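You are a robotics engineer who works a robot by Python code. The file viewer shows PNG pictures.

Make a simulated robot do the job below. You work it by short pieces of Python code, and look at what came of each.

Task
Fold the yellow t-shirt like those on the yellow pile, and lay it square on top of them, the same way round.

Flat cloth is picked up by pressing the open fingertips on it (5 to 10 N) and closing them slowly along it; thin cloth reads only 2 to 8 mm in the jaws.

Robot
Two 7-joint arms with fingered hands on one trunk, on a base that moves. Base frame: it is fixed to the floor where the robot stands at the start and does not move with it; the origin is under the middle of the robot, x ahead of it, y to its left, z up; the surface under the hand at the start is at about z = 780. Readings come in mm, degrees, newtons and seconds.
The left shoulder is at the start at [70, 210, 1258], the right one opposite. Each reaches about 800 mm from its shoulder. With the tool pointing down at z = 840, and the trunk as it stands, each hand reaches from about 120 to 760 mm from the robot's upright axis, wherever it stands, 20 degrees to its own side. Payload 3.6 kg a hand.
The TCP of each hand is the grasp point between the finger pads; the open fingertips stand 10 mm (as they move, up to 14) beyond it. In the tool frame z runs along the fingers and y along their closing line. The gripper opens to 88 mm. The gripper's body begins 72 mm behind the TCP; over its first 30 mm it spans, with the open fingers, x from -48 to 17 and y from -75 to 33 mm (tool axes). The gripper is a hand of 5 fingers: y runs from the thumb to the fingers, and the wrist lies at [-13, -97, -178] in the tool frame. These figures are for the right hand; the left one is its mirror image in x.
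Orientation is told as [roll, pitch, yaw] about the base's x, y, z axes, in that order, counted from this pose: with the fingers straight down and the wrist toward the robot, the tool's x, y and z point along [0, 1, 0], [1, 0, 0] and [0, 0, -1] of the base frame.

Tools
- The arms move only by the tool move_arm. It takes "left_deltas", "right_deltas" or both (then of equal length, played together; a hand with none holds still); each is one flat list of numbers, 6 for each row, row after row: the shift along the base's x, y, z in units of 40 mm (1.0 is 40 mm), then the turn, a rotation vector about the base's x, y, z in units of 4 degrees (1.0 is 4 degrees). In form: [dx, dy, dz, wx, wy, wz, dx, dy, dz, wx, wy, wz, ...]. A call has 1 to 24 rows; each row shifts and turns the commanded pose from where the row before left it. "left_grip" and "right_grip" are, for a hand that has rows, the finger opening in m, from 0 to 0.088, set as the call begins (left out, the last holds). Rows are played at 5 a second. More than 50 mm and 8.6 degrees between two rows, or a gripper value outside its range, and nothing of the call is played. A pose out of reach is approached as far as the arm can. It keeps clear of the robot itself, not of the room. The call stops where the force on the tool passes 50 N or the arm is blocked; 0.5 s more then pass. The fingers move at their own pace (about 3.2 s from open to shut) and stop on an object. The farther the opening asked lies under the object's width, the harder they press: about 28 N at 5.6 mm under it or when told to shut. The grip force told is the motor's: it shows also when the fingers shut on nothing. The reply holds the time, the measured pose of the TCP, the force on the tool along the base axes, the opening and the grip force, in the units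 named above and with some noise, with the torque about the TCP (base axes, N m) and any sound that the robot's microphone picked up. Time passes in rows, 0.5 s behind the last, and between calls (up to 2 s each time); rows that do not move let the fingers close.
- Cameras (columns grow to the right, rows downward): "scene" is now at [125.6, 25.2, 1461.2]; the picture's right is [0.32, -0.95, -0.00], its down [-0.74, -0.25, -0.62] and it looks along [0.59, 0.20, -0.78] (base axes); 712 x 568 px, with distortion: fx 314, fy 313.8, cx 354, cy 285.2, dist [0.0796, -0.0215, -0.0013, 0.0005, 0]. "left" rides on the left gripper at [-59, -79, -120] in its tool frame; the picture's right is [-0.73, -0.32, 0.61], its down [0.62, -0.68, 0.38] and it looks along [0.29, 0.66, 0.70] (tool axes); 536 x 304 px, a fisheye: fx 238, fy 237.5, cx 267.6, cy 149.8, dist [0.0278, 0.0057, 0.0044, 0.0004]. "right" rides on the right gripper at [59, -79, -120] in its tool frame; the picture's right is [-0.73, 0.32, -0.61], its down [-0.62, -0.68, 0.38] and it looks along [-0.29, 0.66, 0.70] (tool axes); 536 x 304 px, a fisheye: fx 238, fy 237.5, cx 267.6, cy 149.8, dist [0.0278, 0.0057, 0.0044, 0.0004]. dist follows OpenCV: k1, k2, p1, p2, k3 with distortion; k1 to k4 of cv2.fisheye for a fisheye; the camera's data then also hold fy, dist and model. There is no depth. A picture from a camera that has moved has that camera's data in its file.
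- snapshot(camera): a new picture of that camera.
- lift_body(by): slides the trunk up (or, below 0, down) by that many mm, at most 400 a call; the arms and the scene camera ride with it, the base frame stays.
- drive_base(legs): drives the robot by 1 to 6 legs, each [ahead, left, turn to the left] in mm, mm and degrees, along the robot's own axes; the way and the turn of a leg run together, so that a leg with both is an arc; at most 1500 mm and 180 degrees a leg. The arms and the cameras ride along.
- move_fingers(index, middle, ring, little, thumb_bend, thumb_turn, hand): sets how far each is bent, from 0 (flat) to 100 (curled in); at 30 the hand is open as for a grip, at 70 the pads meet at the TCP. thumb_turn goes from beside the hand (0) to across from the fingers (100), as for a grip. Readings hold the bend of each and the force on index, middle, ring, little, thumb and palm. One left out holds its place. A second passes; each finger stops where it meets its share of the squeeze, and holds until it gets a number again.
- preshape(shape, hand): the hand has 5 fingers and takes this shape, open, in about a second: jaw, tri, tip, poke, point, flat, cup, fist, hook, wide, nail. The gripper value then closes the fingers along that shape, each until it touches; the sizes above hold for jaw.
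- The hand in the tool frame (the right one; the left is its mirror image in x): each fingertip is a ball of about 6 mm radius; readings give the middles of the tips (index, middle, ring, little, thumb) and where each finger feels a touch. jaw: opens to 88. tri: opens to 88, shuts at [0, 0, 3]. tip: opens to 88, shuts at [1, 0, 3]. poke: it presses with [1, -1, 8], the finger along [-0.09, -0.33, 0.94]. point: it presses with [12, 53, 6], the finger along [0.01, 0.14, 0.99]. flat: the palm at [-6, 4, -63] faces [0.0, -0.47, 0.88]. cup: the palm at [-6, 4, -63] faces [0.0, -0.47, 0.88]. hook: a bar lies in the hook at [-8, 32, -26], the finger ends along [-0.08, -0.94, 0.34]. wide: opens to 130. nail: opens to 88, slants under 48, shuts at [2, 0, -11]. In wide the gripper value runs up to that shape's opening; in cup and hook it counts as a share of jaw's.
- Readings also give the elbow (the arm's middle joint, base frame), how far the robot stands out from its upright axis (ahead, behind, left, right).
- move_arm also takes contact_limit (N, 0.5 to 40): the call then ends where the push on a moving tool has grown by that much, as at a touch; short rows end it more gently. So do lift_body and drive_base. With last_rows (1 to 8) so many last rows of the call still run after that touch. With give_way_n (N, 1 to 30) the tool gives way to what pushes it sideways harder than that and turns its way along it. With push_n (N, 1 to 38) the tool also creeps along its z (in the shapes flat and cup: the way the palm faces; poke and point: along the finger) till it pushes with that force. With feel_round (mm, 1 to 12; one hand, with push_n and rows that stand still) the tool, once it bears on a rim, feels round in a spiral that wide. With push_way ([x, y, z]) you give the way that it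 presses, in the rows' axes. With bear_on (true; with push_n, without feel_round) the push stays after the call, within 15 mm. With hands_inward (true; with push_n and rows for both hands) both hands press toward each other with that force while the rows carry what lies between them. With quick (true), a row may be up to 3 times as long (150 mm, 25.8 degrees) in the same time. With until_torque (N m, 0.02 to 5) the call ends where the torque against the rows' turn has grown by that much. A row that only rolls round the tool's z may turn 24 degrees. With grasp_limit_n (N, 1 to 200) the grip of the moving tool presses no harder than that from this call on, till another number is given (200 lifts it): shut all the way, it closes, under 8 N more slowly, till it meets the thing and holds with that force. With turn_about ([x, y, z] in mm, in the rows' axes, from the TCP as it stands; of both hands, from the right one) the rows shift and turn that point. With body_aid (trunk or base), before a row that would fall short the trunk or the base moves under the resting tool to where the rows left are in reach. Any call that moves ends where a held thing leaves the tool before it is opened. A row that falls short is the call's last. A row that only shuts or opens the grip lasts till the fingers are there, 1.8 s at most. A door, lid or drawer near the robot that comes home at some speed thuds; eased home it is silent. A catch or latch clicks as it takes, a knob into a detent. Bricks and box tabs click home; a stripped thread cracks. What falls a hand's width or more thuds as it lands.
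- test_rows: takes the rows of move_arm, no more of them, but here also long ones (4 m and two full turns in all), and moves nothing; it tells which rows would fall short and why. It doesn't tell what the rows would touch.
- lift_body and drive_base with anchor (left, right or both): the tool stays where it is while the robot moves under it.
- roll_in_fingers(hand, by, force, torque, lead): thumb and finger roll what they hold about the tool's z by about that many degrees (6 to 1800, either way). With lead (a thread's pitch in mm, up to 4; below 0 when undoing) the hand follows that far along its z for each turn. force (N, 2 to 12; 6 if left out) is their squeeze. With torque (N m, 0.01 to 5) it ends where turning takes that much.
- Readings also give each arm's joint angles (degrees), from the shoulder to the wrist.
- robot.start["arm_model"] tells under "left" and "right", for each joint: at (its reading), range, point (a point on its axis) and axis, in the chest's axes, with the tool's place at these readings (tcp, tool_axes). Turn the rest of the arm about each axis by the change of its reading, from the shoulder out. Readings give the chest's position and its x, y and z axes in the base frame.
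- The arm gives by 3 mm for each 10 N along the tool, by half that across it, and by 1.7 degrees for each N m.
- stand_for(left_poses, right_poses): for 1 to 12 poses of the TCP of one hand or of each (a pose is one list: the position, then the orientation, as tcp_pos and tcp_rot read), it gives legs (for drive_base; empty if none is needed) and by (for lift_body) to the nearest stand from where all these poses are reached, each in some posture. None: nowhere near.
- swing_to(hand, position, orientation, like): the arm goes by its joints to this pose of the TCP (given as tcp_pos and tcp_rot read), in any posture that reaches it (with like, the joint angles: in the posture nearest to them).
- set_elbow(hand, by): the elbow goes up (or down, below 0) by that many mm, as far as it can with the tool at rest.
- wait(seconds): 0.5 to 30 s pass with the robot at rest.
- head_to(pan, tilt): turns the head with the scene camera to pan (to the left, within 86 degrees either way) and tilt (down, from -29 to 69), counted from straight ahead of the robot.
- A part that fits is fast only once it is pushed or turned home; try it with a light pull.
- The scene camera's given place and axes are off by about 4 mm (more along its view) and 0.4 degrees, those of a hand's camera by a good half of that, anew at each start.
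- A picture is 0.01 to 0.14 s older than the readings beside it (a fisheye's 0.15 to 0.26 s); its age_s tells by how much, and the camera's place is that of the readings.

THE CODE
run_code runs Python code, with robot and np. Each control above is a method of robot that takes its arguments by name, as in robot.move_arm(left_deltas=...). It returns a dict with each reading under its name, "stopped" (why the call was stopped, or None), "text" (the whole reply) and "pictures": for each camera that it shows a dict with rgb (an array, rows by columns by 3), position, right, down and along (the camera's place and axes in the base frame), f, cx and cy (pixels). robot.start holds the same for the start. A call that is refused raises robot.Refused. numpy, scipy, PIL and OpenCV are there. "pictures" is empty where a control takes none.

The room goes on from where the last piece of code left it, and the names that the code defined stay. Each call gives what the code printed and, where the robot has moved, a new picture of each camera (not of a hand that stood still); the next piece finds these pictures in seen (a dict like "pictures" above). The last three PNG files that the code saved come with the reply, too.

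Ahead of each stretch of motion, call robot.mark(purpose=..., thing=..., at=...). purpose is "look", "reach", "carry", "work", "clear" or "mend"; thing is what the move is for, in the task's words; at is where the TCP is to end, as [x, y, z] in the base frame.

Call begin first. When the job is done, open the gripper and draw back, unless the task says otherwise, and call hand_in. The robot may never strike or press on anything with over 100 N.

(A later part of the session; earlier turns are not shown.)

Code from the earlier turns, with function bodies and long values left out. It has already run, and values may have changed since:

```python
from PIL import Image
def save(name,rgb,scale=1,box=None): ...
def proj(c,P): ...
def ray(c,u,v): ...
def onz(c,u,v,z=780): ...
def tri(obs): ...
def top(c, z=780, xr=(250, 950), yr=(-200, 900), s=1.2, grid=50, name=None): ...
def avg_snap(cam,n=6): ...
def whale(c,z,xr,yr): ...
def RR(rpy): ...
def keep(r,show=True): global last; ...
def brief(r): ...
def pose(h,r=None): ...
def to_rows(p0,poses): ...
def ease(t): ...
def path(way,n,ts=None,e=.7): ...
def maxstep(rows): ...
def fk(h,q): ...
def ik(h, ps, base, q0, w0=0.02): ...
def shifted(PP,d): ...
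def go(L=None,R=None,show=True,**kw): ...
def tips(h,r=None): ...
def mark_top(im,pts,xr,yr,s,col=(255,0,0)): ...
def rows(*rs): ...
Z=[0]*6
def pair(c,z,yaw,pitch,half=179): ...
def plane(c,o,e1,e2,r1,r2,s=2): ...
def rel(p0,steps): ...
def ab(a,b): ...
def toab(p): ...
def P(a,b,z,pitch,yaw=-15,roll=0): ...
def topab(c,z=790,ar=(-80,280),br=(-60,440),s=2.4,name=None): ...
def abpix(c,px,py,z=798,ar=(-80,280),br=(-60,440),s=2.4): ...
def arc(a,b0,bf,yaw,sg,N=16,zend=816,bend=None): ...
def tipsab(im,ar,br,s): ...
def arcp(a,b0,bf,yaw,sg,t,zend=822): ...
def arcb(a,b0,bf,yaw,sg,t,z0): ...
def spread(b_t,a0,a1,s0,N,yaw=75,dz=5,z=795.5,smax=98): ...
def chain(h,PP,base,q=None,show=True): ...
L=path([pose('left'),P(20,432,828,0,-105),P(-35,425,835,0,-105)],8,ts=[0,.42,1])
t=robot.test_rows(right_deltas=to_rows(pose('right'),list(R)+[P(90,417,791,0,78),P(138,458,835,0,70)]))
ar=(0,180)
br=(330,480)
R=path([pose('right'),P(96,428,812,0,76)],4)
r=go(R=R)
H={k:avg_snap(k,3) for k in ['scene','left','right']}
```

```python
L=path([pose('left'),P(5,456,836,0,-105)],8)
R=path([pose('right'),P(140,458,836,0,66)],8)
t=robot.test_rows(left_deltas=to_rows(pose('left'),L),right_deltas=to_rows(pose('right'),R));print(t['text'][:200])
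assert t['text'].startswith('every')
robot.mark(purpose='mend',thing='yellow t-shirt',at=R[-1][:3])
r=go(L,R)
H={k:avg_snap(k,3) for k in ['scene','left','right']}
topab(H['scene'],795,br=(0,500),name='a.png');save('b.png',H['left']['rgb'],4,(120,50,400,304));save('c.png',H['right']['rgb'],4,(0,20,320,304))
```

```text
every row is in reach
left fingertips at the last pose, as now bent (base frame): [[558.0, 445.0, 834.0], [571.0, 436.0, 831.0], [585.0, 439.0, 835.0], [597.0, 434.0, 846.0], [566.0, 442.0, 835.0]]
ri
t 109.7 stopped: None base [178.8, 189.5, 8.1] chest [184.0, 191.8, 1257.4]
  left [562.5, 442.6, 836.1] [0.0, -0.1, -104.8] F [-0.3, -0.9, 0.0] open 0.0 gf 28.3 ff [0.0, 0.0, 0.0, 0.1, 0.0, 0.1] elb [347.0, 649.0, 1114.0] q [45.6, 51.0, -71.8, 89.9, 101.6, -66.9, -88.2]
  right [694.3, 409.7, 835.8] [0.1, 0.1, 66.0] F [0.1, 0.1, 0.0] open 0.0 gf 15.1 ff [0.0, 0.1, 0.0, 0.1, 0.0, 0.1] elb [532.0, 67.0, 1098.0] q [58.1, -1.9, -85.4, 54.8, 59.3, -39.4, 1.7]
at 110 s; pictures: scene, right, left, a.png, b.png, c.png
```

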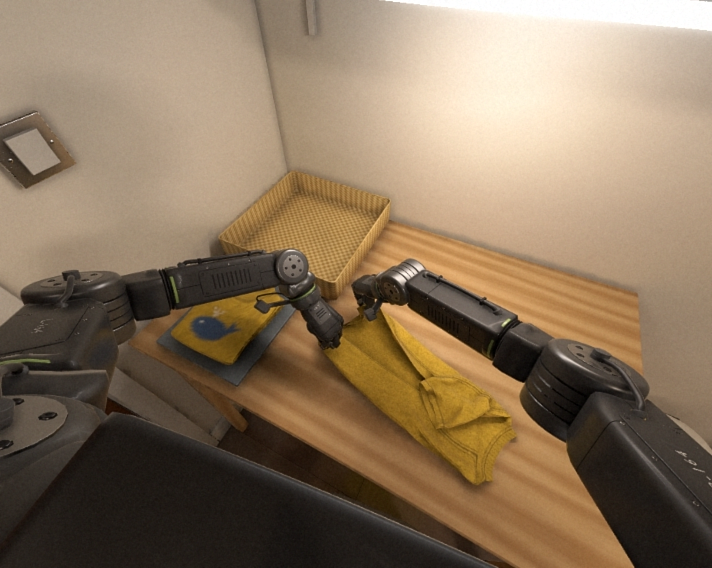

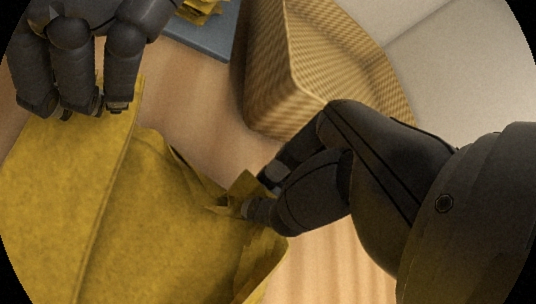

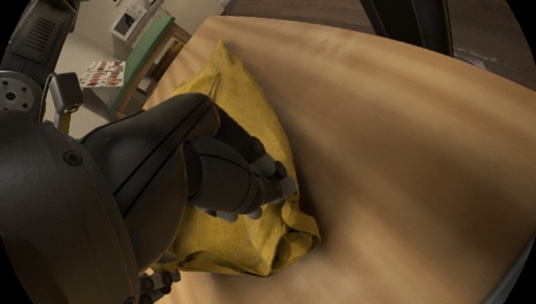

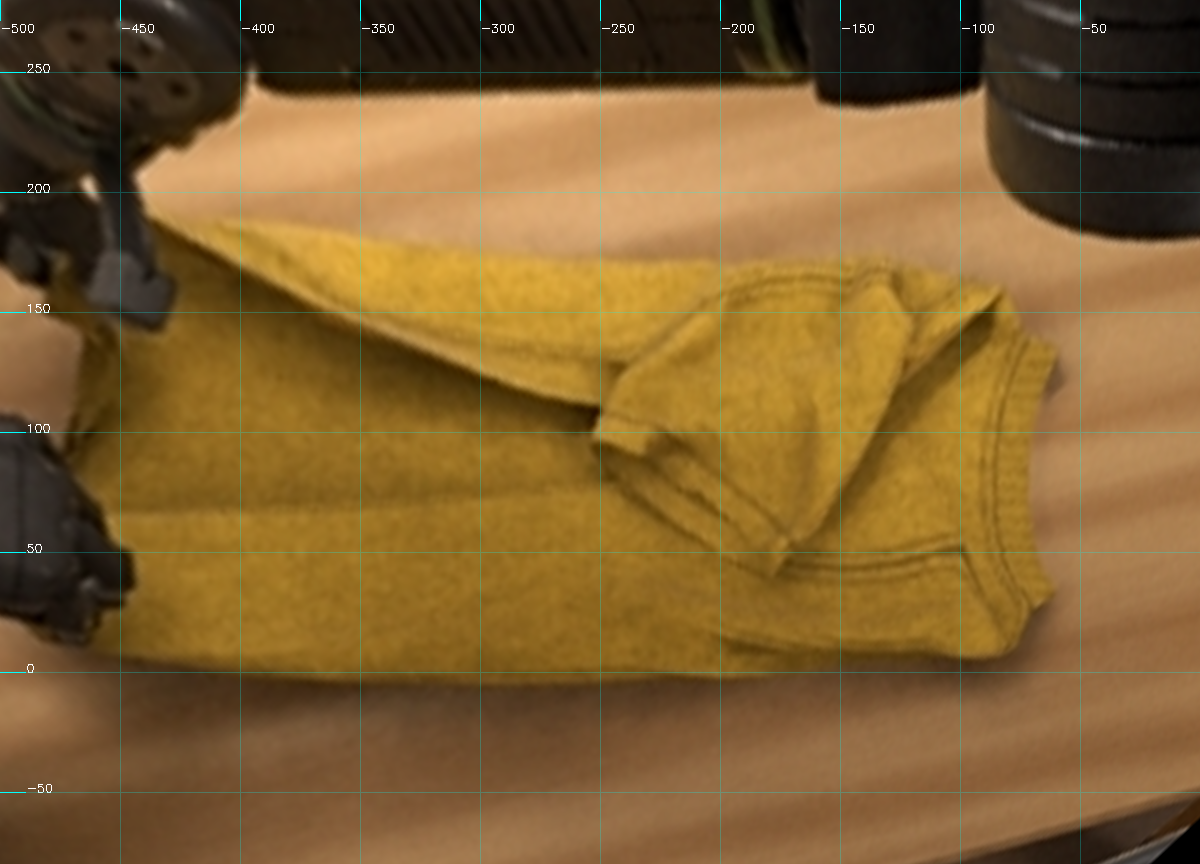

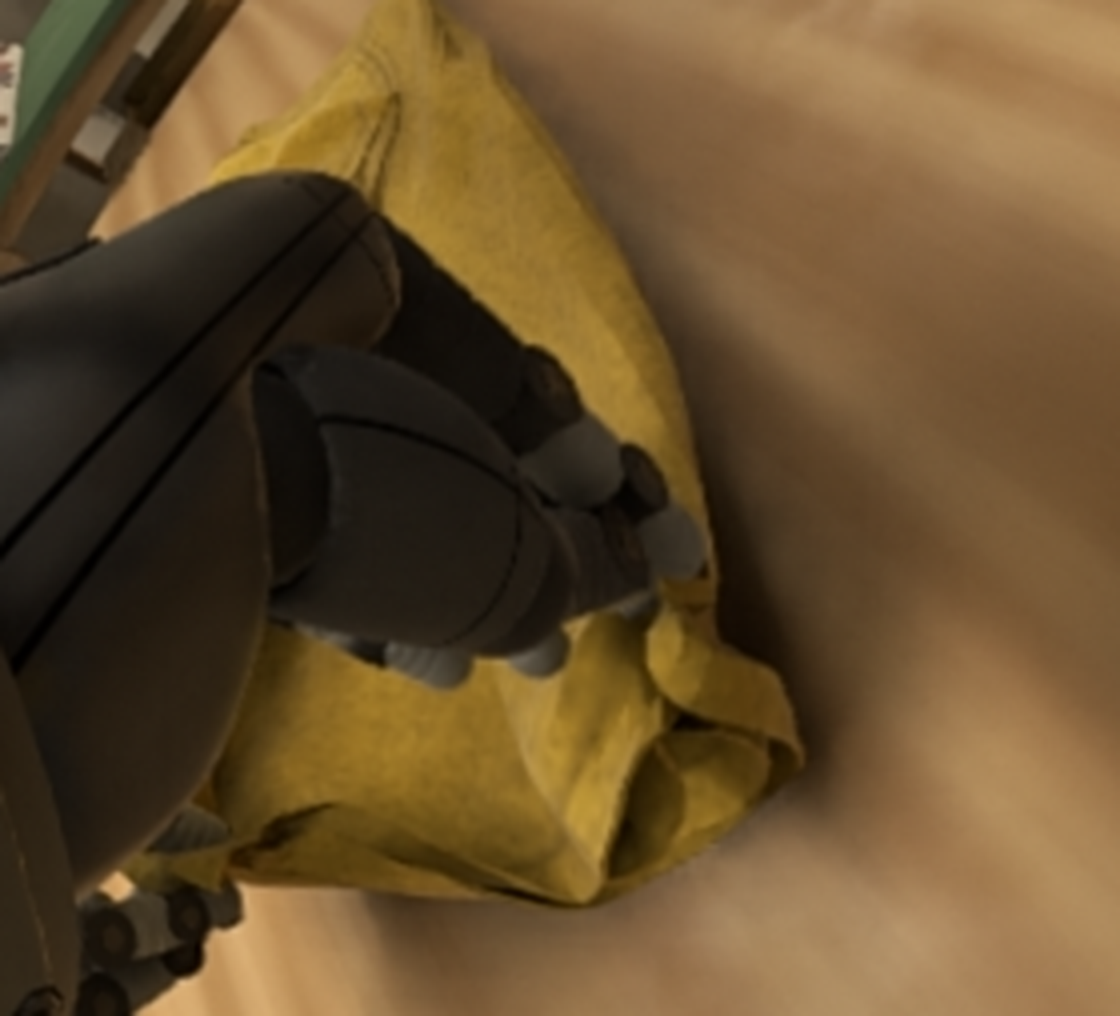

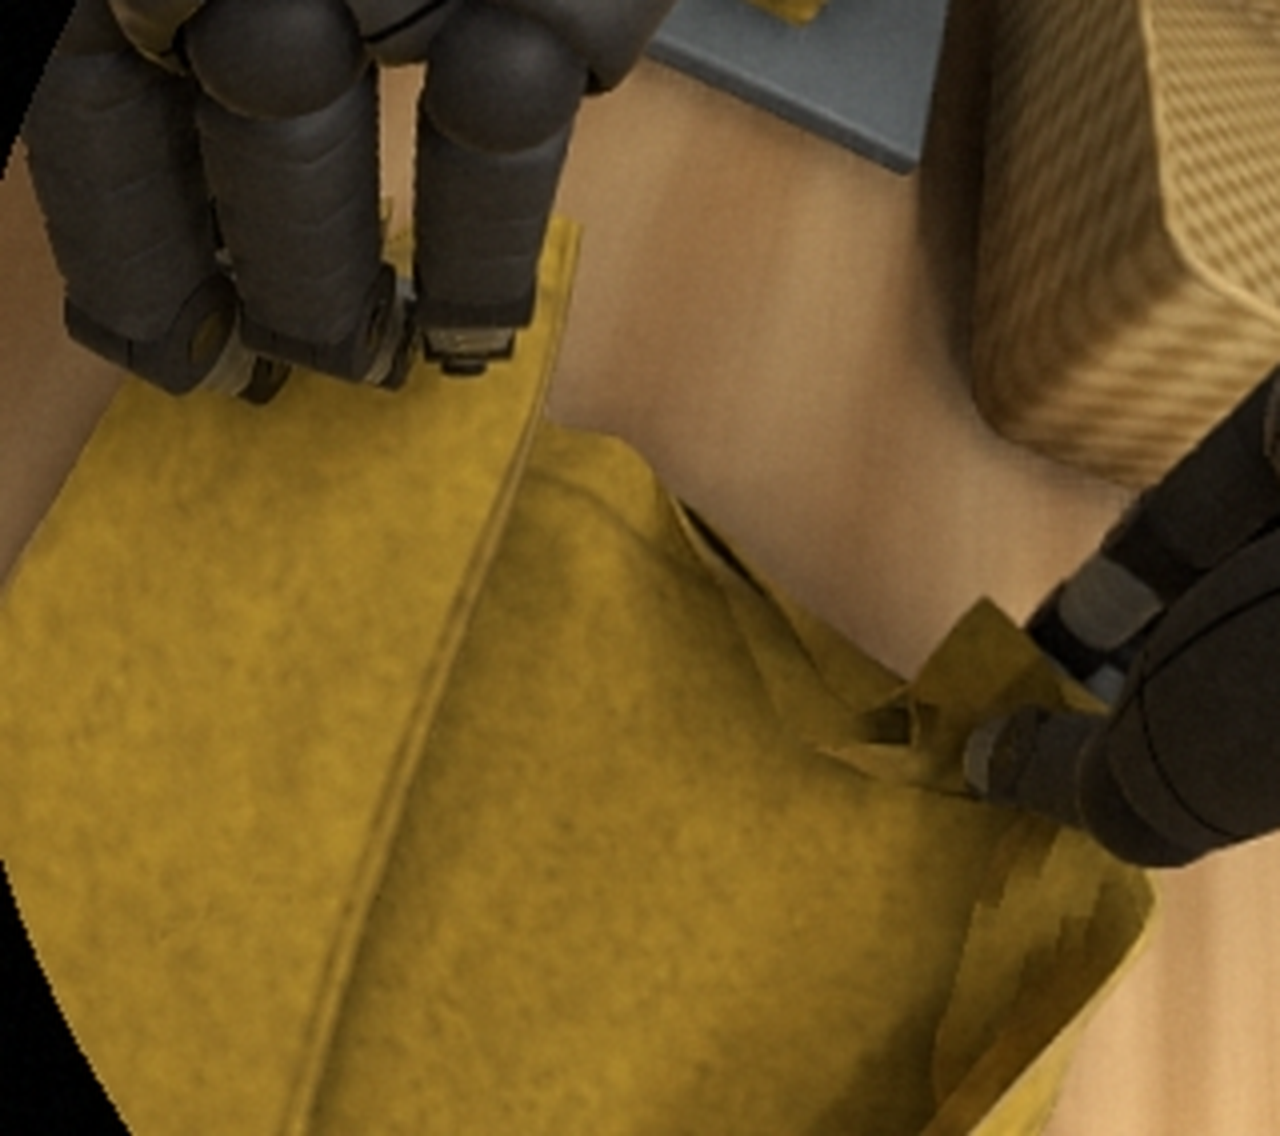

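```python
L=path([pose('left'),P(22,461,818,0,-105),P(30,463,796,0,-105)],8)
R=path([pose('right'),P(130,461,822,0,73),P(126,461,797,0,76)],8)
t=robot.test_rows(left_deltas=to_rows(pose('left'),L),right_deltas=to_rows(pose('right'),R));print(t['text'][:200])
assert t['text'].startswith('every')
robot.mark(purpose='mend',thing='yellow t-shirt',at=R[-1][:3])
r=go(L,R)
H={k:avg_snap(k,3) for k in ['scene','left','right']}
topab(H['scene'],795,br=(0,500),name='a.png');save('b.png',H['left']['rgb'],4,(120,50,400,304));save('c.png',H['right']['rgb'],4,(0,20,320,304))
```

```text
every row is in reach
left fingertips at the last pose, as now bent (base frame): [[584.0, 446.0, 794.0], [597.0, 436.0, 791.0], [612.0, 439.0, 795.0], [623.0, 434.0, 806.0], [592.0, 443.0, 795.0]]
ri
t 111.8 stopped: None base [178.8, 189.5, 8.1] chest [183.1, 191.6, 1257.5]
  left [588.5, 443.8, 796.8] [0.1, -0.1, -104.8] F [-0.3, 0.1, 3.8] open 0.0 gf 27.9 ff [0.0, 0.1, 0.1, 0.1, 0.1, 0.0] elb [369.0, 621.0, 1092.0] q [44.9, 43.2, -71.6, 75.9, 101.6, -67.6, -95.5]
  right [680.7, 416.0, 797.7] [-0.1, 0.0, 75.9] F [0.3, 0.4, 1.5] open 0.0 gf 15.2 ff [0.0, 0.1, 0.0, 0.0, 0.1, 0.1] elb [513.0, 93.0, 1085.0] q [54.2, -7.3, -83.3, 42.0, 72.4, -36.2, -24.7]
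at 112 s; pictures: scene, right, left, a.png, b.png, c.png
```

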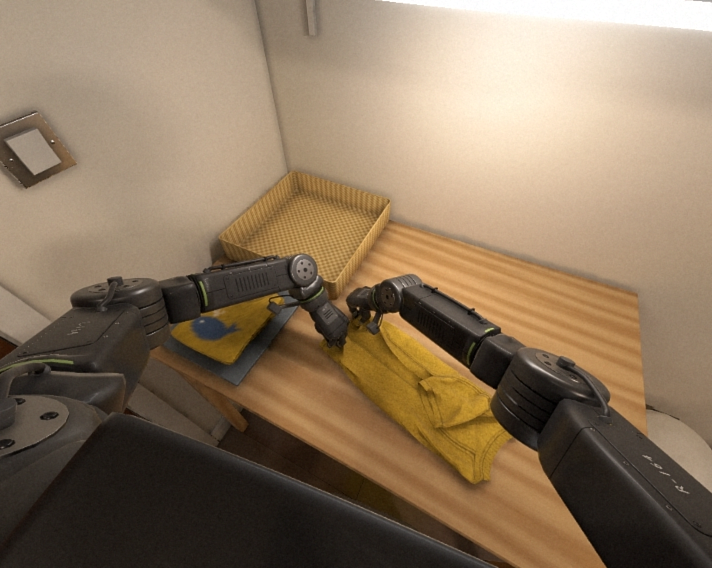

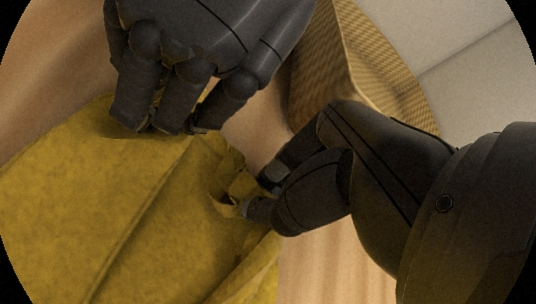

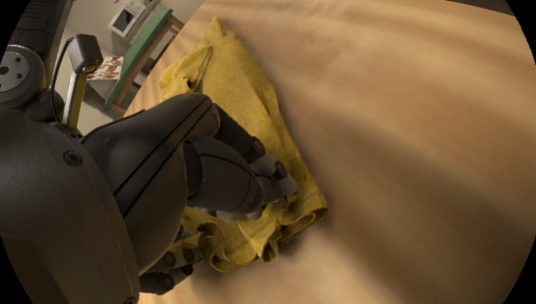

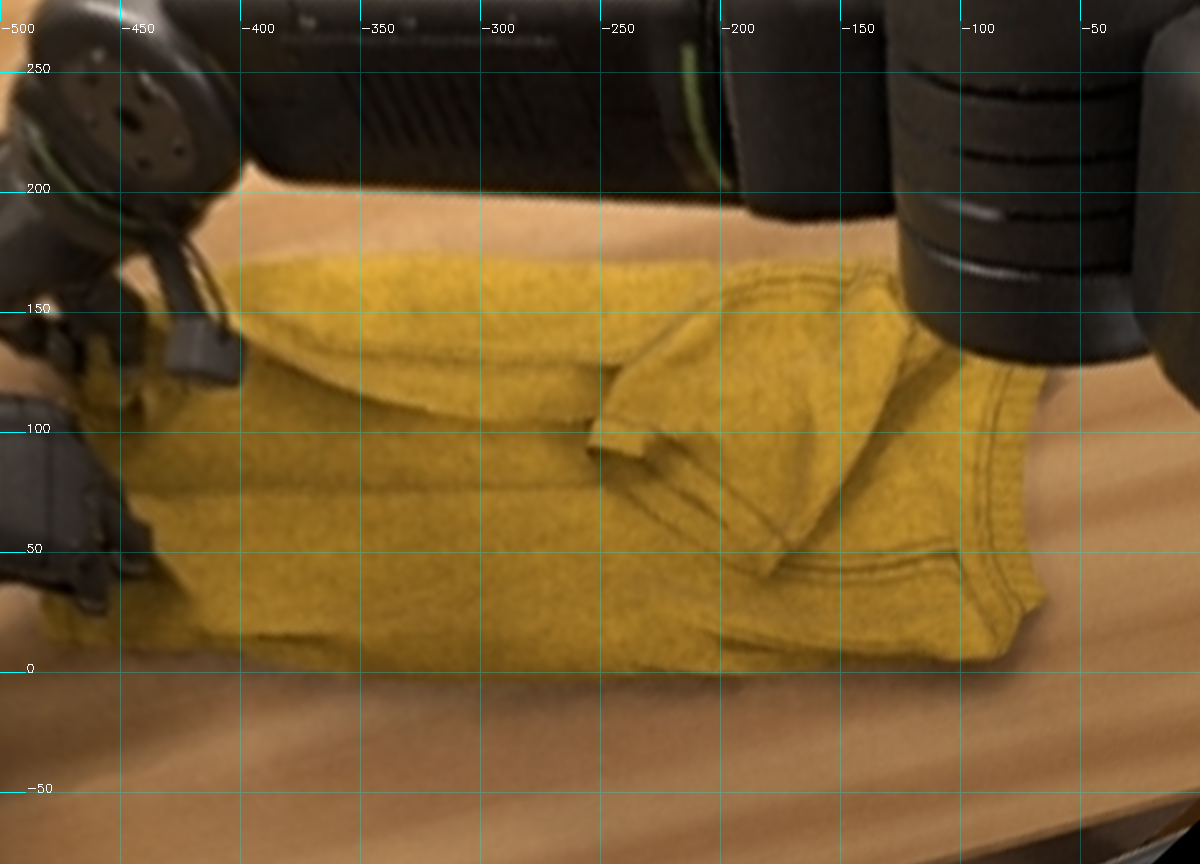

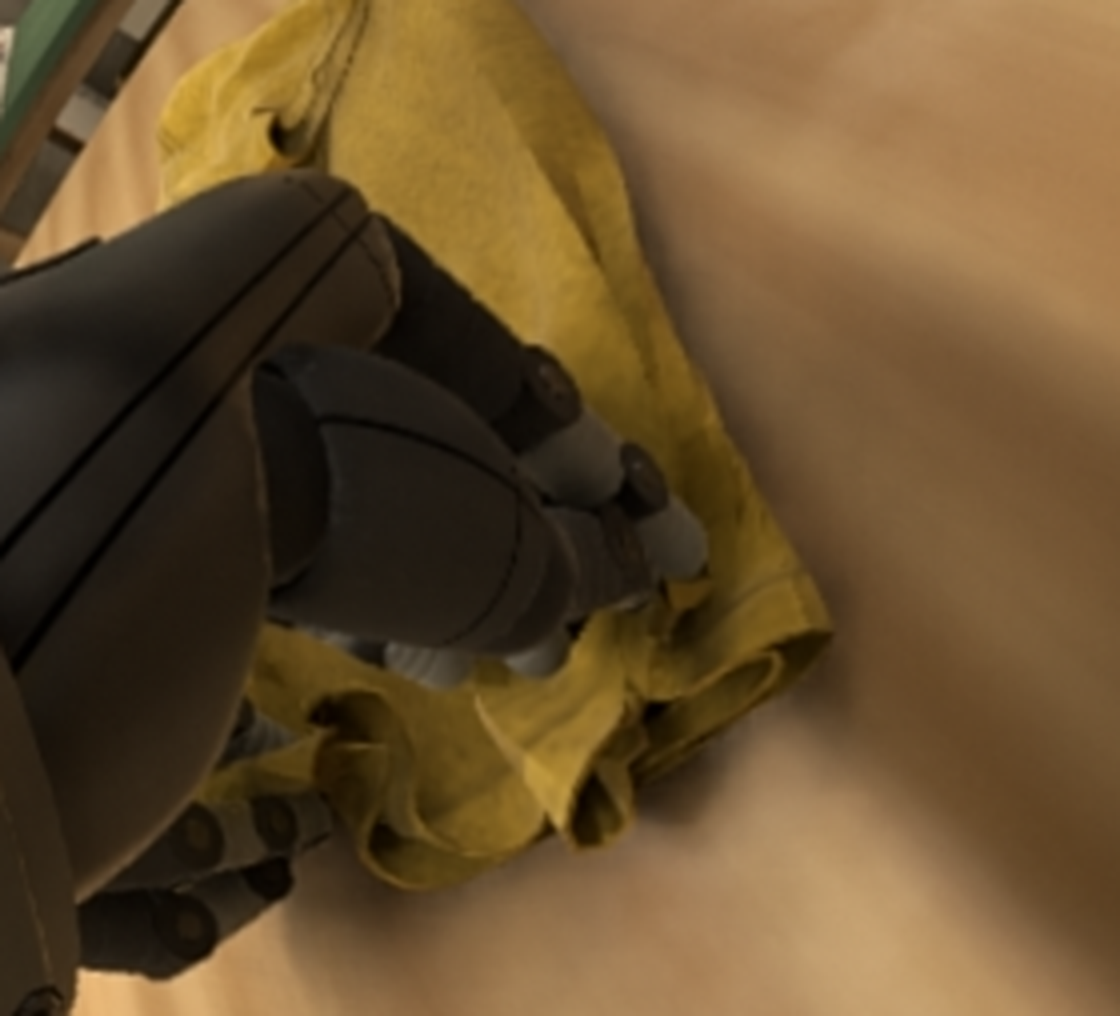

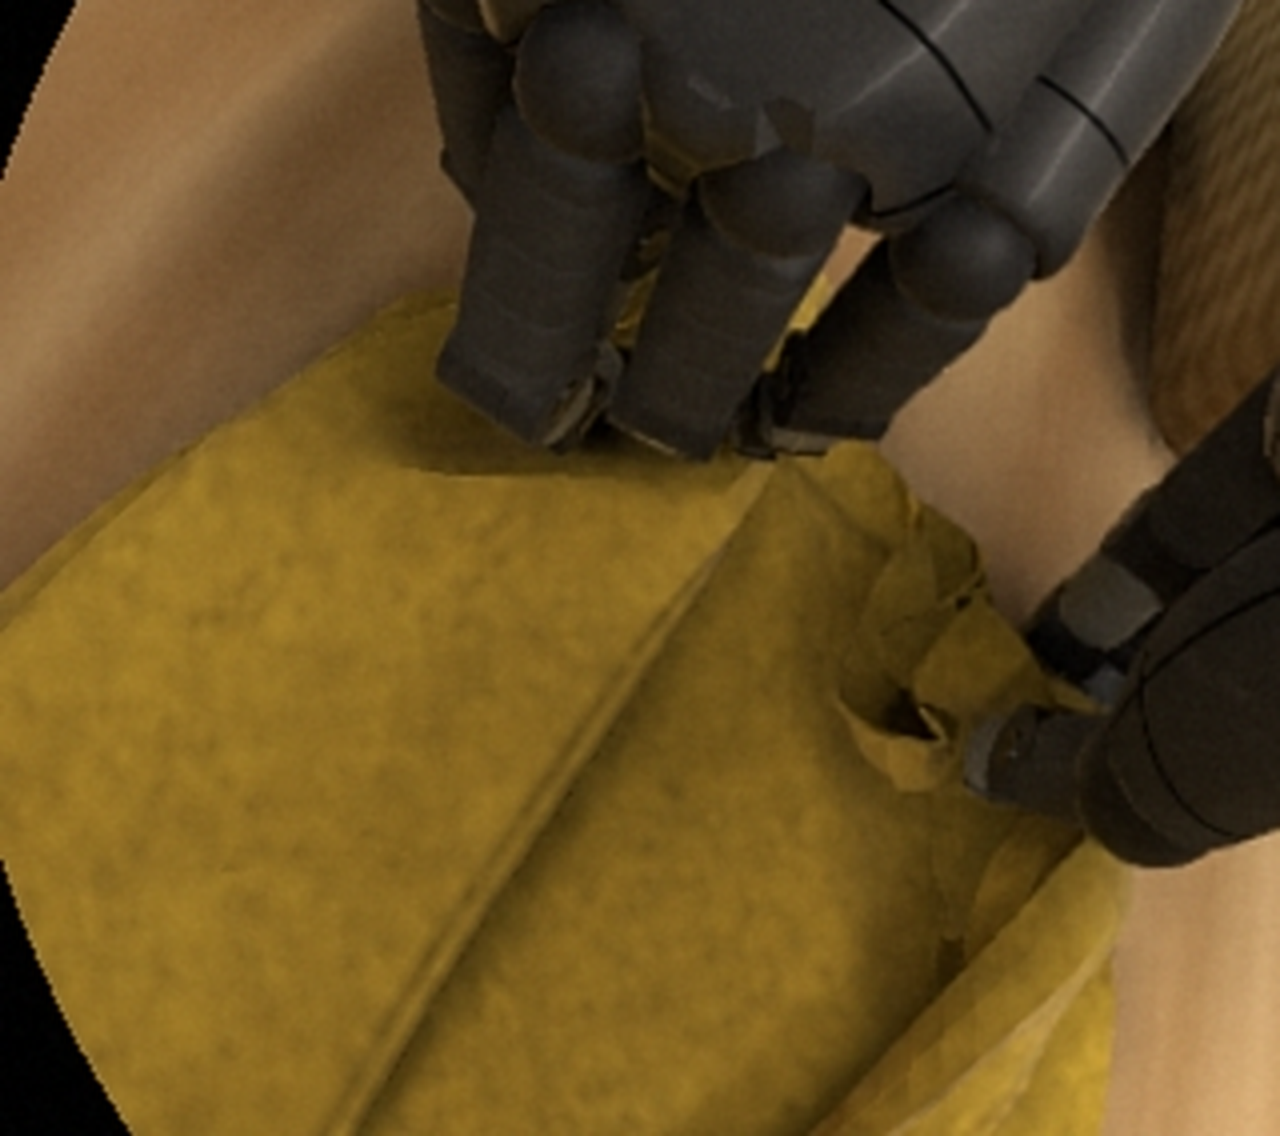

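```python
robot.mark(purpose='mend',thing='yellow t-shirt',at=P(15,458,815,0)[:3])
pl=P(30,463,796.3,0,-105)
L=[pl]*5+[P(30,463,798,0,-105),P(29,462,804,0,-105),P(25,461,813,0,-105),P(19,459,818,0,-105),P(15,458,818,0,-105)]
R=path([pose('right'),P(146,461,802,0,72)],5);R=list(R)+[R[-1]]*5
r=go(L,R,left_grip=.032)
H={k:avg_snap(k,4) for k in ['scene','left','right']}
ar=(-30,190);br=(380,520)
Image.fromarray(np.hstack([tipsab(topab(H[k],793,ar,br,3.6),ar,br,3.6) for k in ['left','right','scene']])).save('a.png')
save('b.png',H['left']['rgb'],4,(120,50,400,304));save('c.png',H['right']['rgb'],4,(0,20,320,304))
```

```text
t 115.0 stopped: None base [178.8, 189.5, 8.1] chest [183.9, 191.9, 1257.4]
  left [573.5, 442.2, 816.9] [-0.3, 0.2, -105.3] F [-0.2, -0.2, 0.1] open 31.4 gf 0.1 ff [0.0, 0.0, 0.0, 0.0, 0.1, 0.1] elb [357.0, 636.0, 1102.0] q [44.9, 47.2, -71.3, 83.9, 100.7, -67.8, -91.0]
  right [700.1, 411.0, 801.8] [-0.2, 0.0, 72.0] F [-0.4, -0.4, 0.6] open 0.0 gf 15.3 ff [0.0, 0.0, 0.0, 0.0, 0.0, 0.2] elb [515.0, 96.0, 1089.0] q [55.1, -7.9, -82.2, 39.2, 71.8, -35.8, -22.6]
at 115 s; pictures: scene, right, left, a.png, b.png, c.png
```

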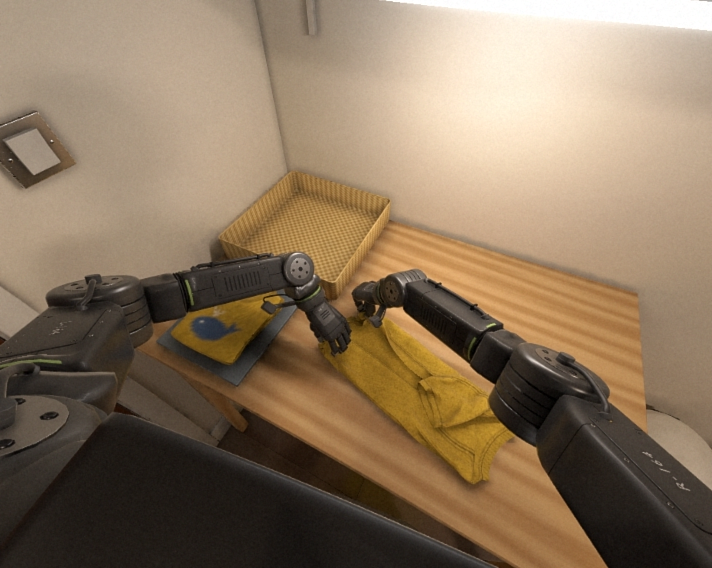

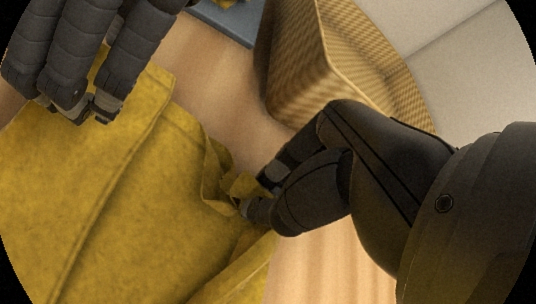

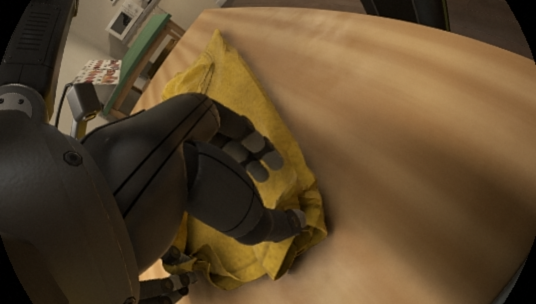

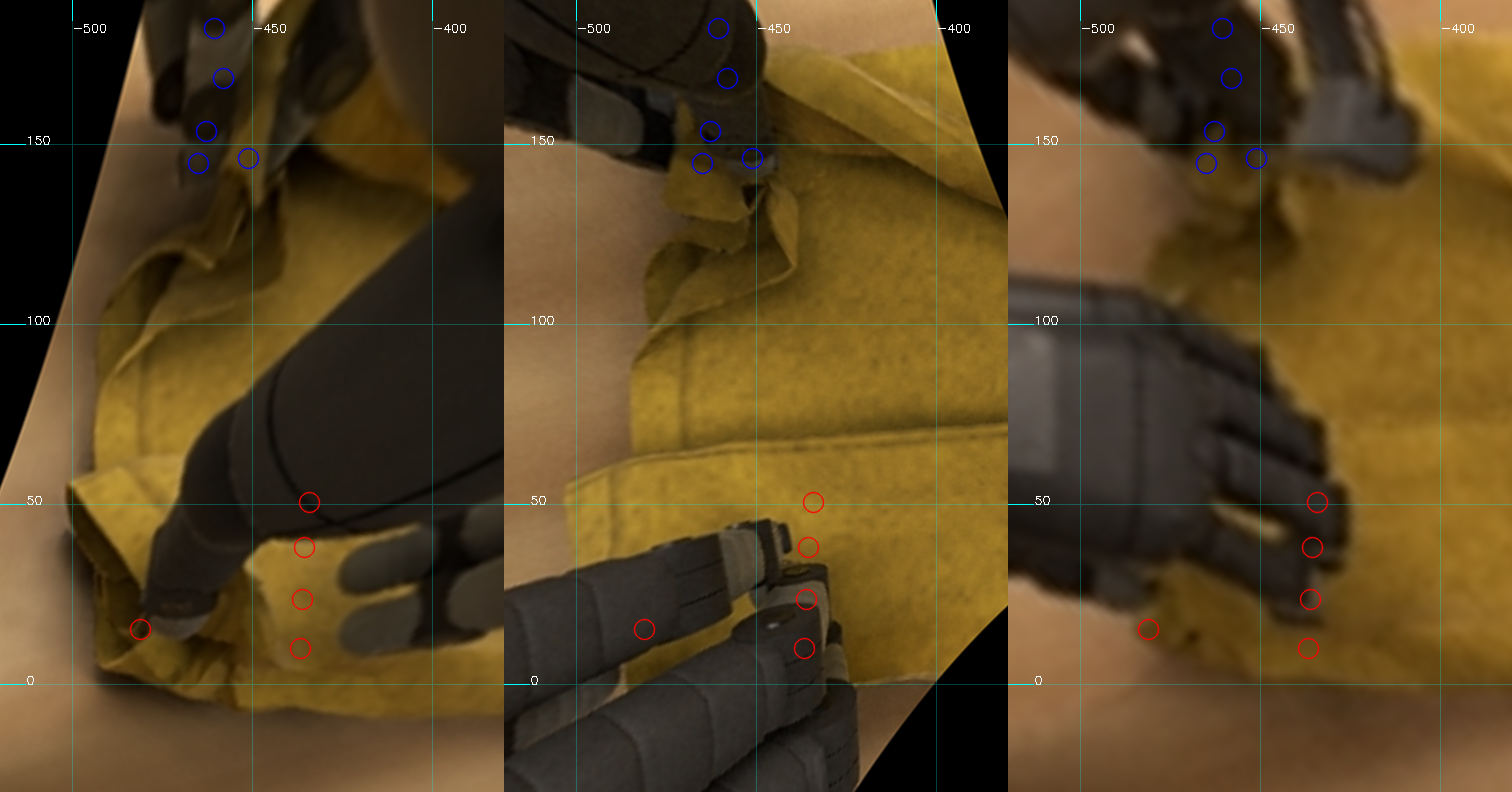

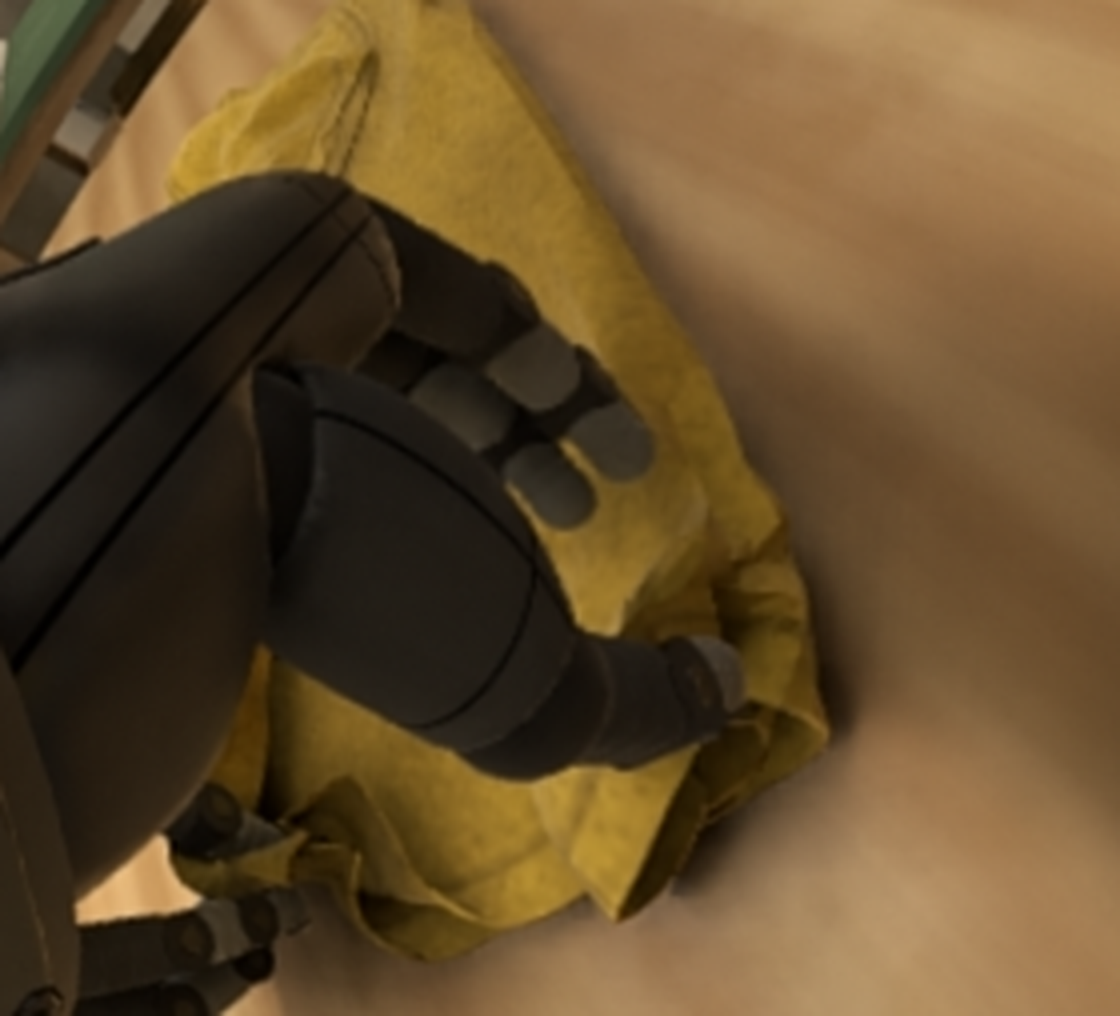

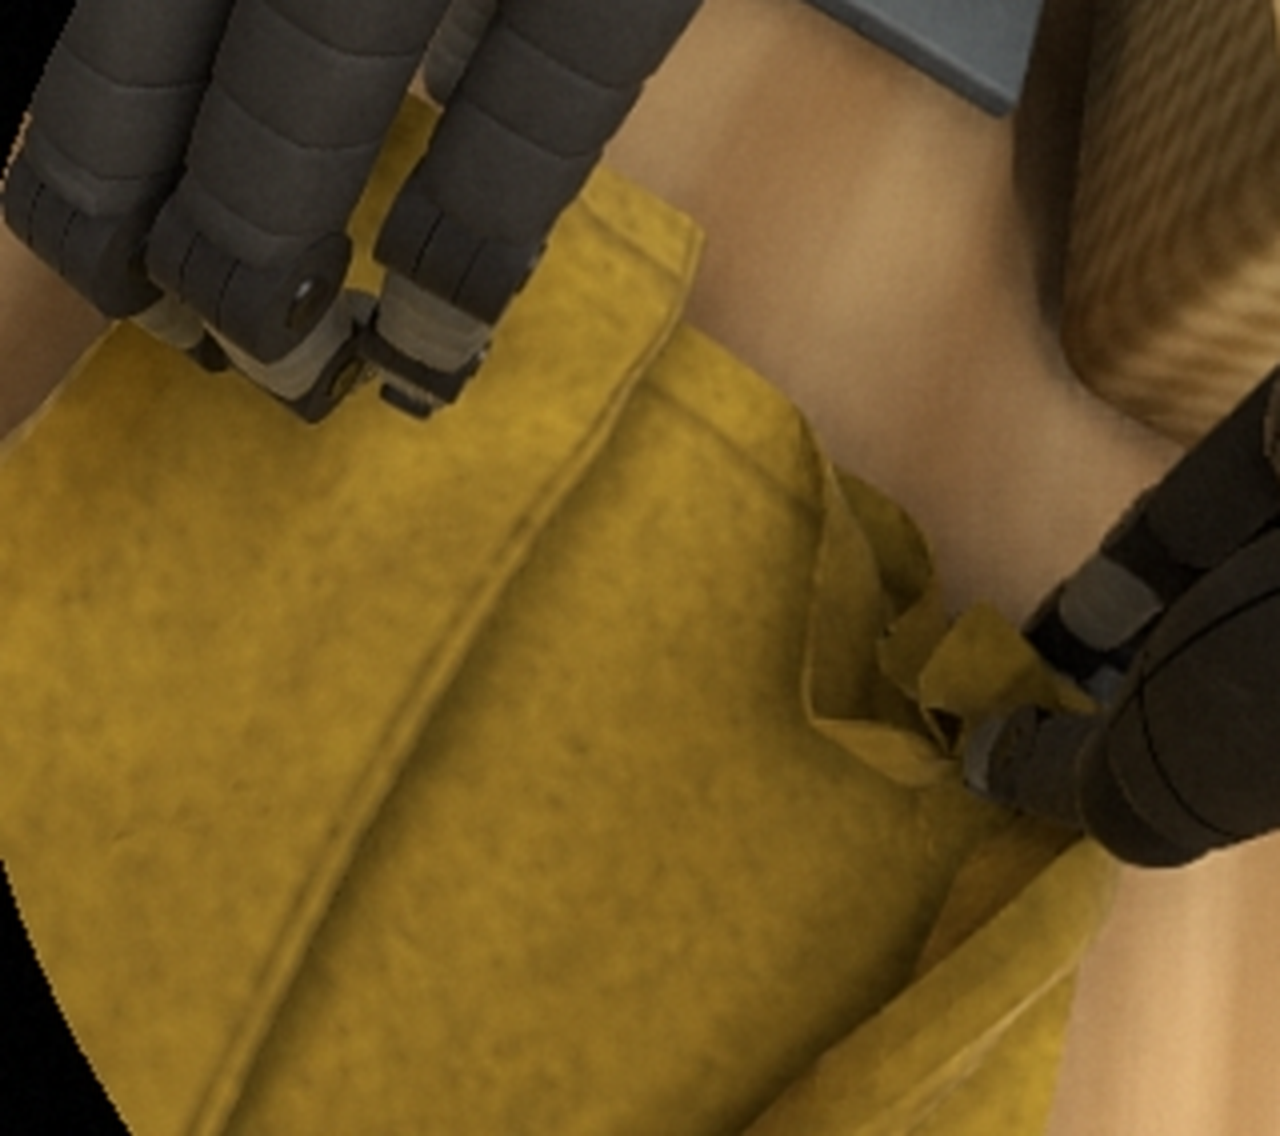

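```python
robot.mark(purpose='mend',thing='yellow t-shirt',at=P(10,459,793,0)[:3])
r=go(L=[P(12,459,808,0,-105),P(10.5,459,800,0,-105),P(10.5,459,797,0,-105)]+[P(10.5,459,797,0,-105)]*5,push_n=7)
r=keep(robot.move_arm(left_deltas=rows(*[Z]*6),push_n=7,left_grip=0,grasp_limit_n=15))
print(r['left_fingertips'])
robot.mark(purpose='work',thing='yellow t-shirt',at=P(152,452,845,0)[:3])
L=path([pose('left'),P(9,451,845,3,-105)],5);R=path([pose('right'),P(152,452,845,-3,72)],5)
r=go(L,R);print(r['left_fingertips'])
H={k:avg_snap(k,3) for k in ['scene','left','right']}
topab(H['scene'],795,br=(0,500),name='a.png');save('b.png',H['left']['rgb'],4,(120,50,400,304));save('c.png',H['right']['rgb'],4,(0,20,320,304))
```

```text
t 116.9 stopped: None base [178.8, 189.5, 8.1] chest [183.2, 191.7, 1257.4]
  left [569.8, 443.9, 792.4] [0.3, -0.3, -104.9] F [-0.7, 0.3, 7.3] open 31.4 gf 0.1 ff [0.0, 0.0, 0.0, 0.0, 0.1, 0.0] elb [355.0, 629.0, 1091.0] q [42.3, 45.8, -71.0, 80.2, 100.7, -65.9, -94.7]
  right [699.8, 410.9, 802.0] [-0.1, 0.0, 72.0] F [-0.3, 0.1, 0.5] open 0.0 gf 15.0 ff [0.1, 0.0, 0.0, 0.0, 0.1, 0.0] elb [515.0, 97.0, 1089.0] q [55.1, -8.0, -82.2, 39.0, 71.9, -35.8, -22.8]
t 119.9 stopped: None base [178.8, 189.5, 8.1] chest [183.1, 191.6, 1257.4]
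  left [569.1, 444.1, 792.9] [0.2, -0.1, -104.9] F [-1.7, -0.1, 6.6] open 0.0 gf 14.8 ff [0.0, 0.1, 0.0, 0.0, 0.0, 0.0] elb [354.0, 630.0, 1092.0] q [42.3, 45.9, -71.0, 80.5, 100.5, -65.9, -94.4]
  right [699.7, 410.8, 802.1] [-0.1, 0.0, 72.0] F [-0.3, 0.0, 0.2] open 0.0 gf 14.7 ff [0.0, 0.0, 0.1, 0.0, 0.0, 0.0] elb [515.0, 97.0, 1089.0] q [55.1, -8.0, -82.2, 39.0, 71.9, -35.8, -22.8]
[[-4.7, 4.2, 2.7], [10.2, 3.7, 2.7], [23.5, -0.4, 0.3], [36.1, 0.6, -9.0], [1.3, -7.4, 1.9]]
t 121.4 stopped: None base [178.8, 189.5, 8.1] chest [183.9, 191.6, 1258.0]
  left [565.2, 437.4, 842.1] [0.3, 3.2, -104.9] F [0.3, -0.3, -0.2] open 0.0 gf 15.0 ff [0.0, 0.1, 0.0, 0.0, 0.0, 0.0] elb [349.0, 647.0, 1114.0] q [45.6, 50.5, -70.8, 92.8, 96.4, -67.4, -83.2]
  right [703.6, 401.3, 844.3] [0.2, -3.0, 71.9] F [0.2, 0.5, 0.6] open 0.0 gf 14.9 ff [0.1, 0.0, 0.1, 0.0, 0.0, 0.0] elb [536.0, 53.0, 1100.0] q [58.4, 0.6, -83.9, 55.1, 68.8, -37.1, -12.5]
[[-4.3, 4.3, 4.3], [10.3, 5.0, 3.1], [23.5, -0.4, 0.3], [36.1, 0.6, -9.0], [1.3, -6.5, 2.5]]
at 121 s; pictures: scene, right, left, a.png, b.png, c.png
```

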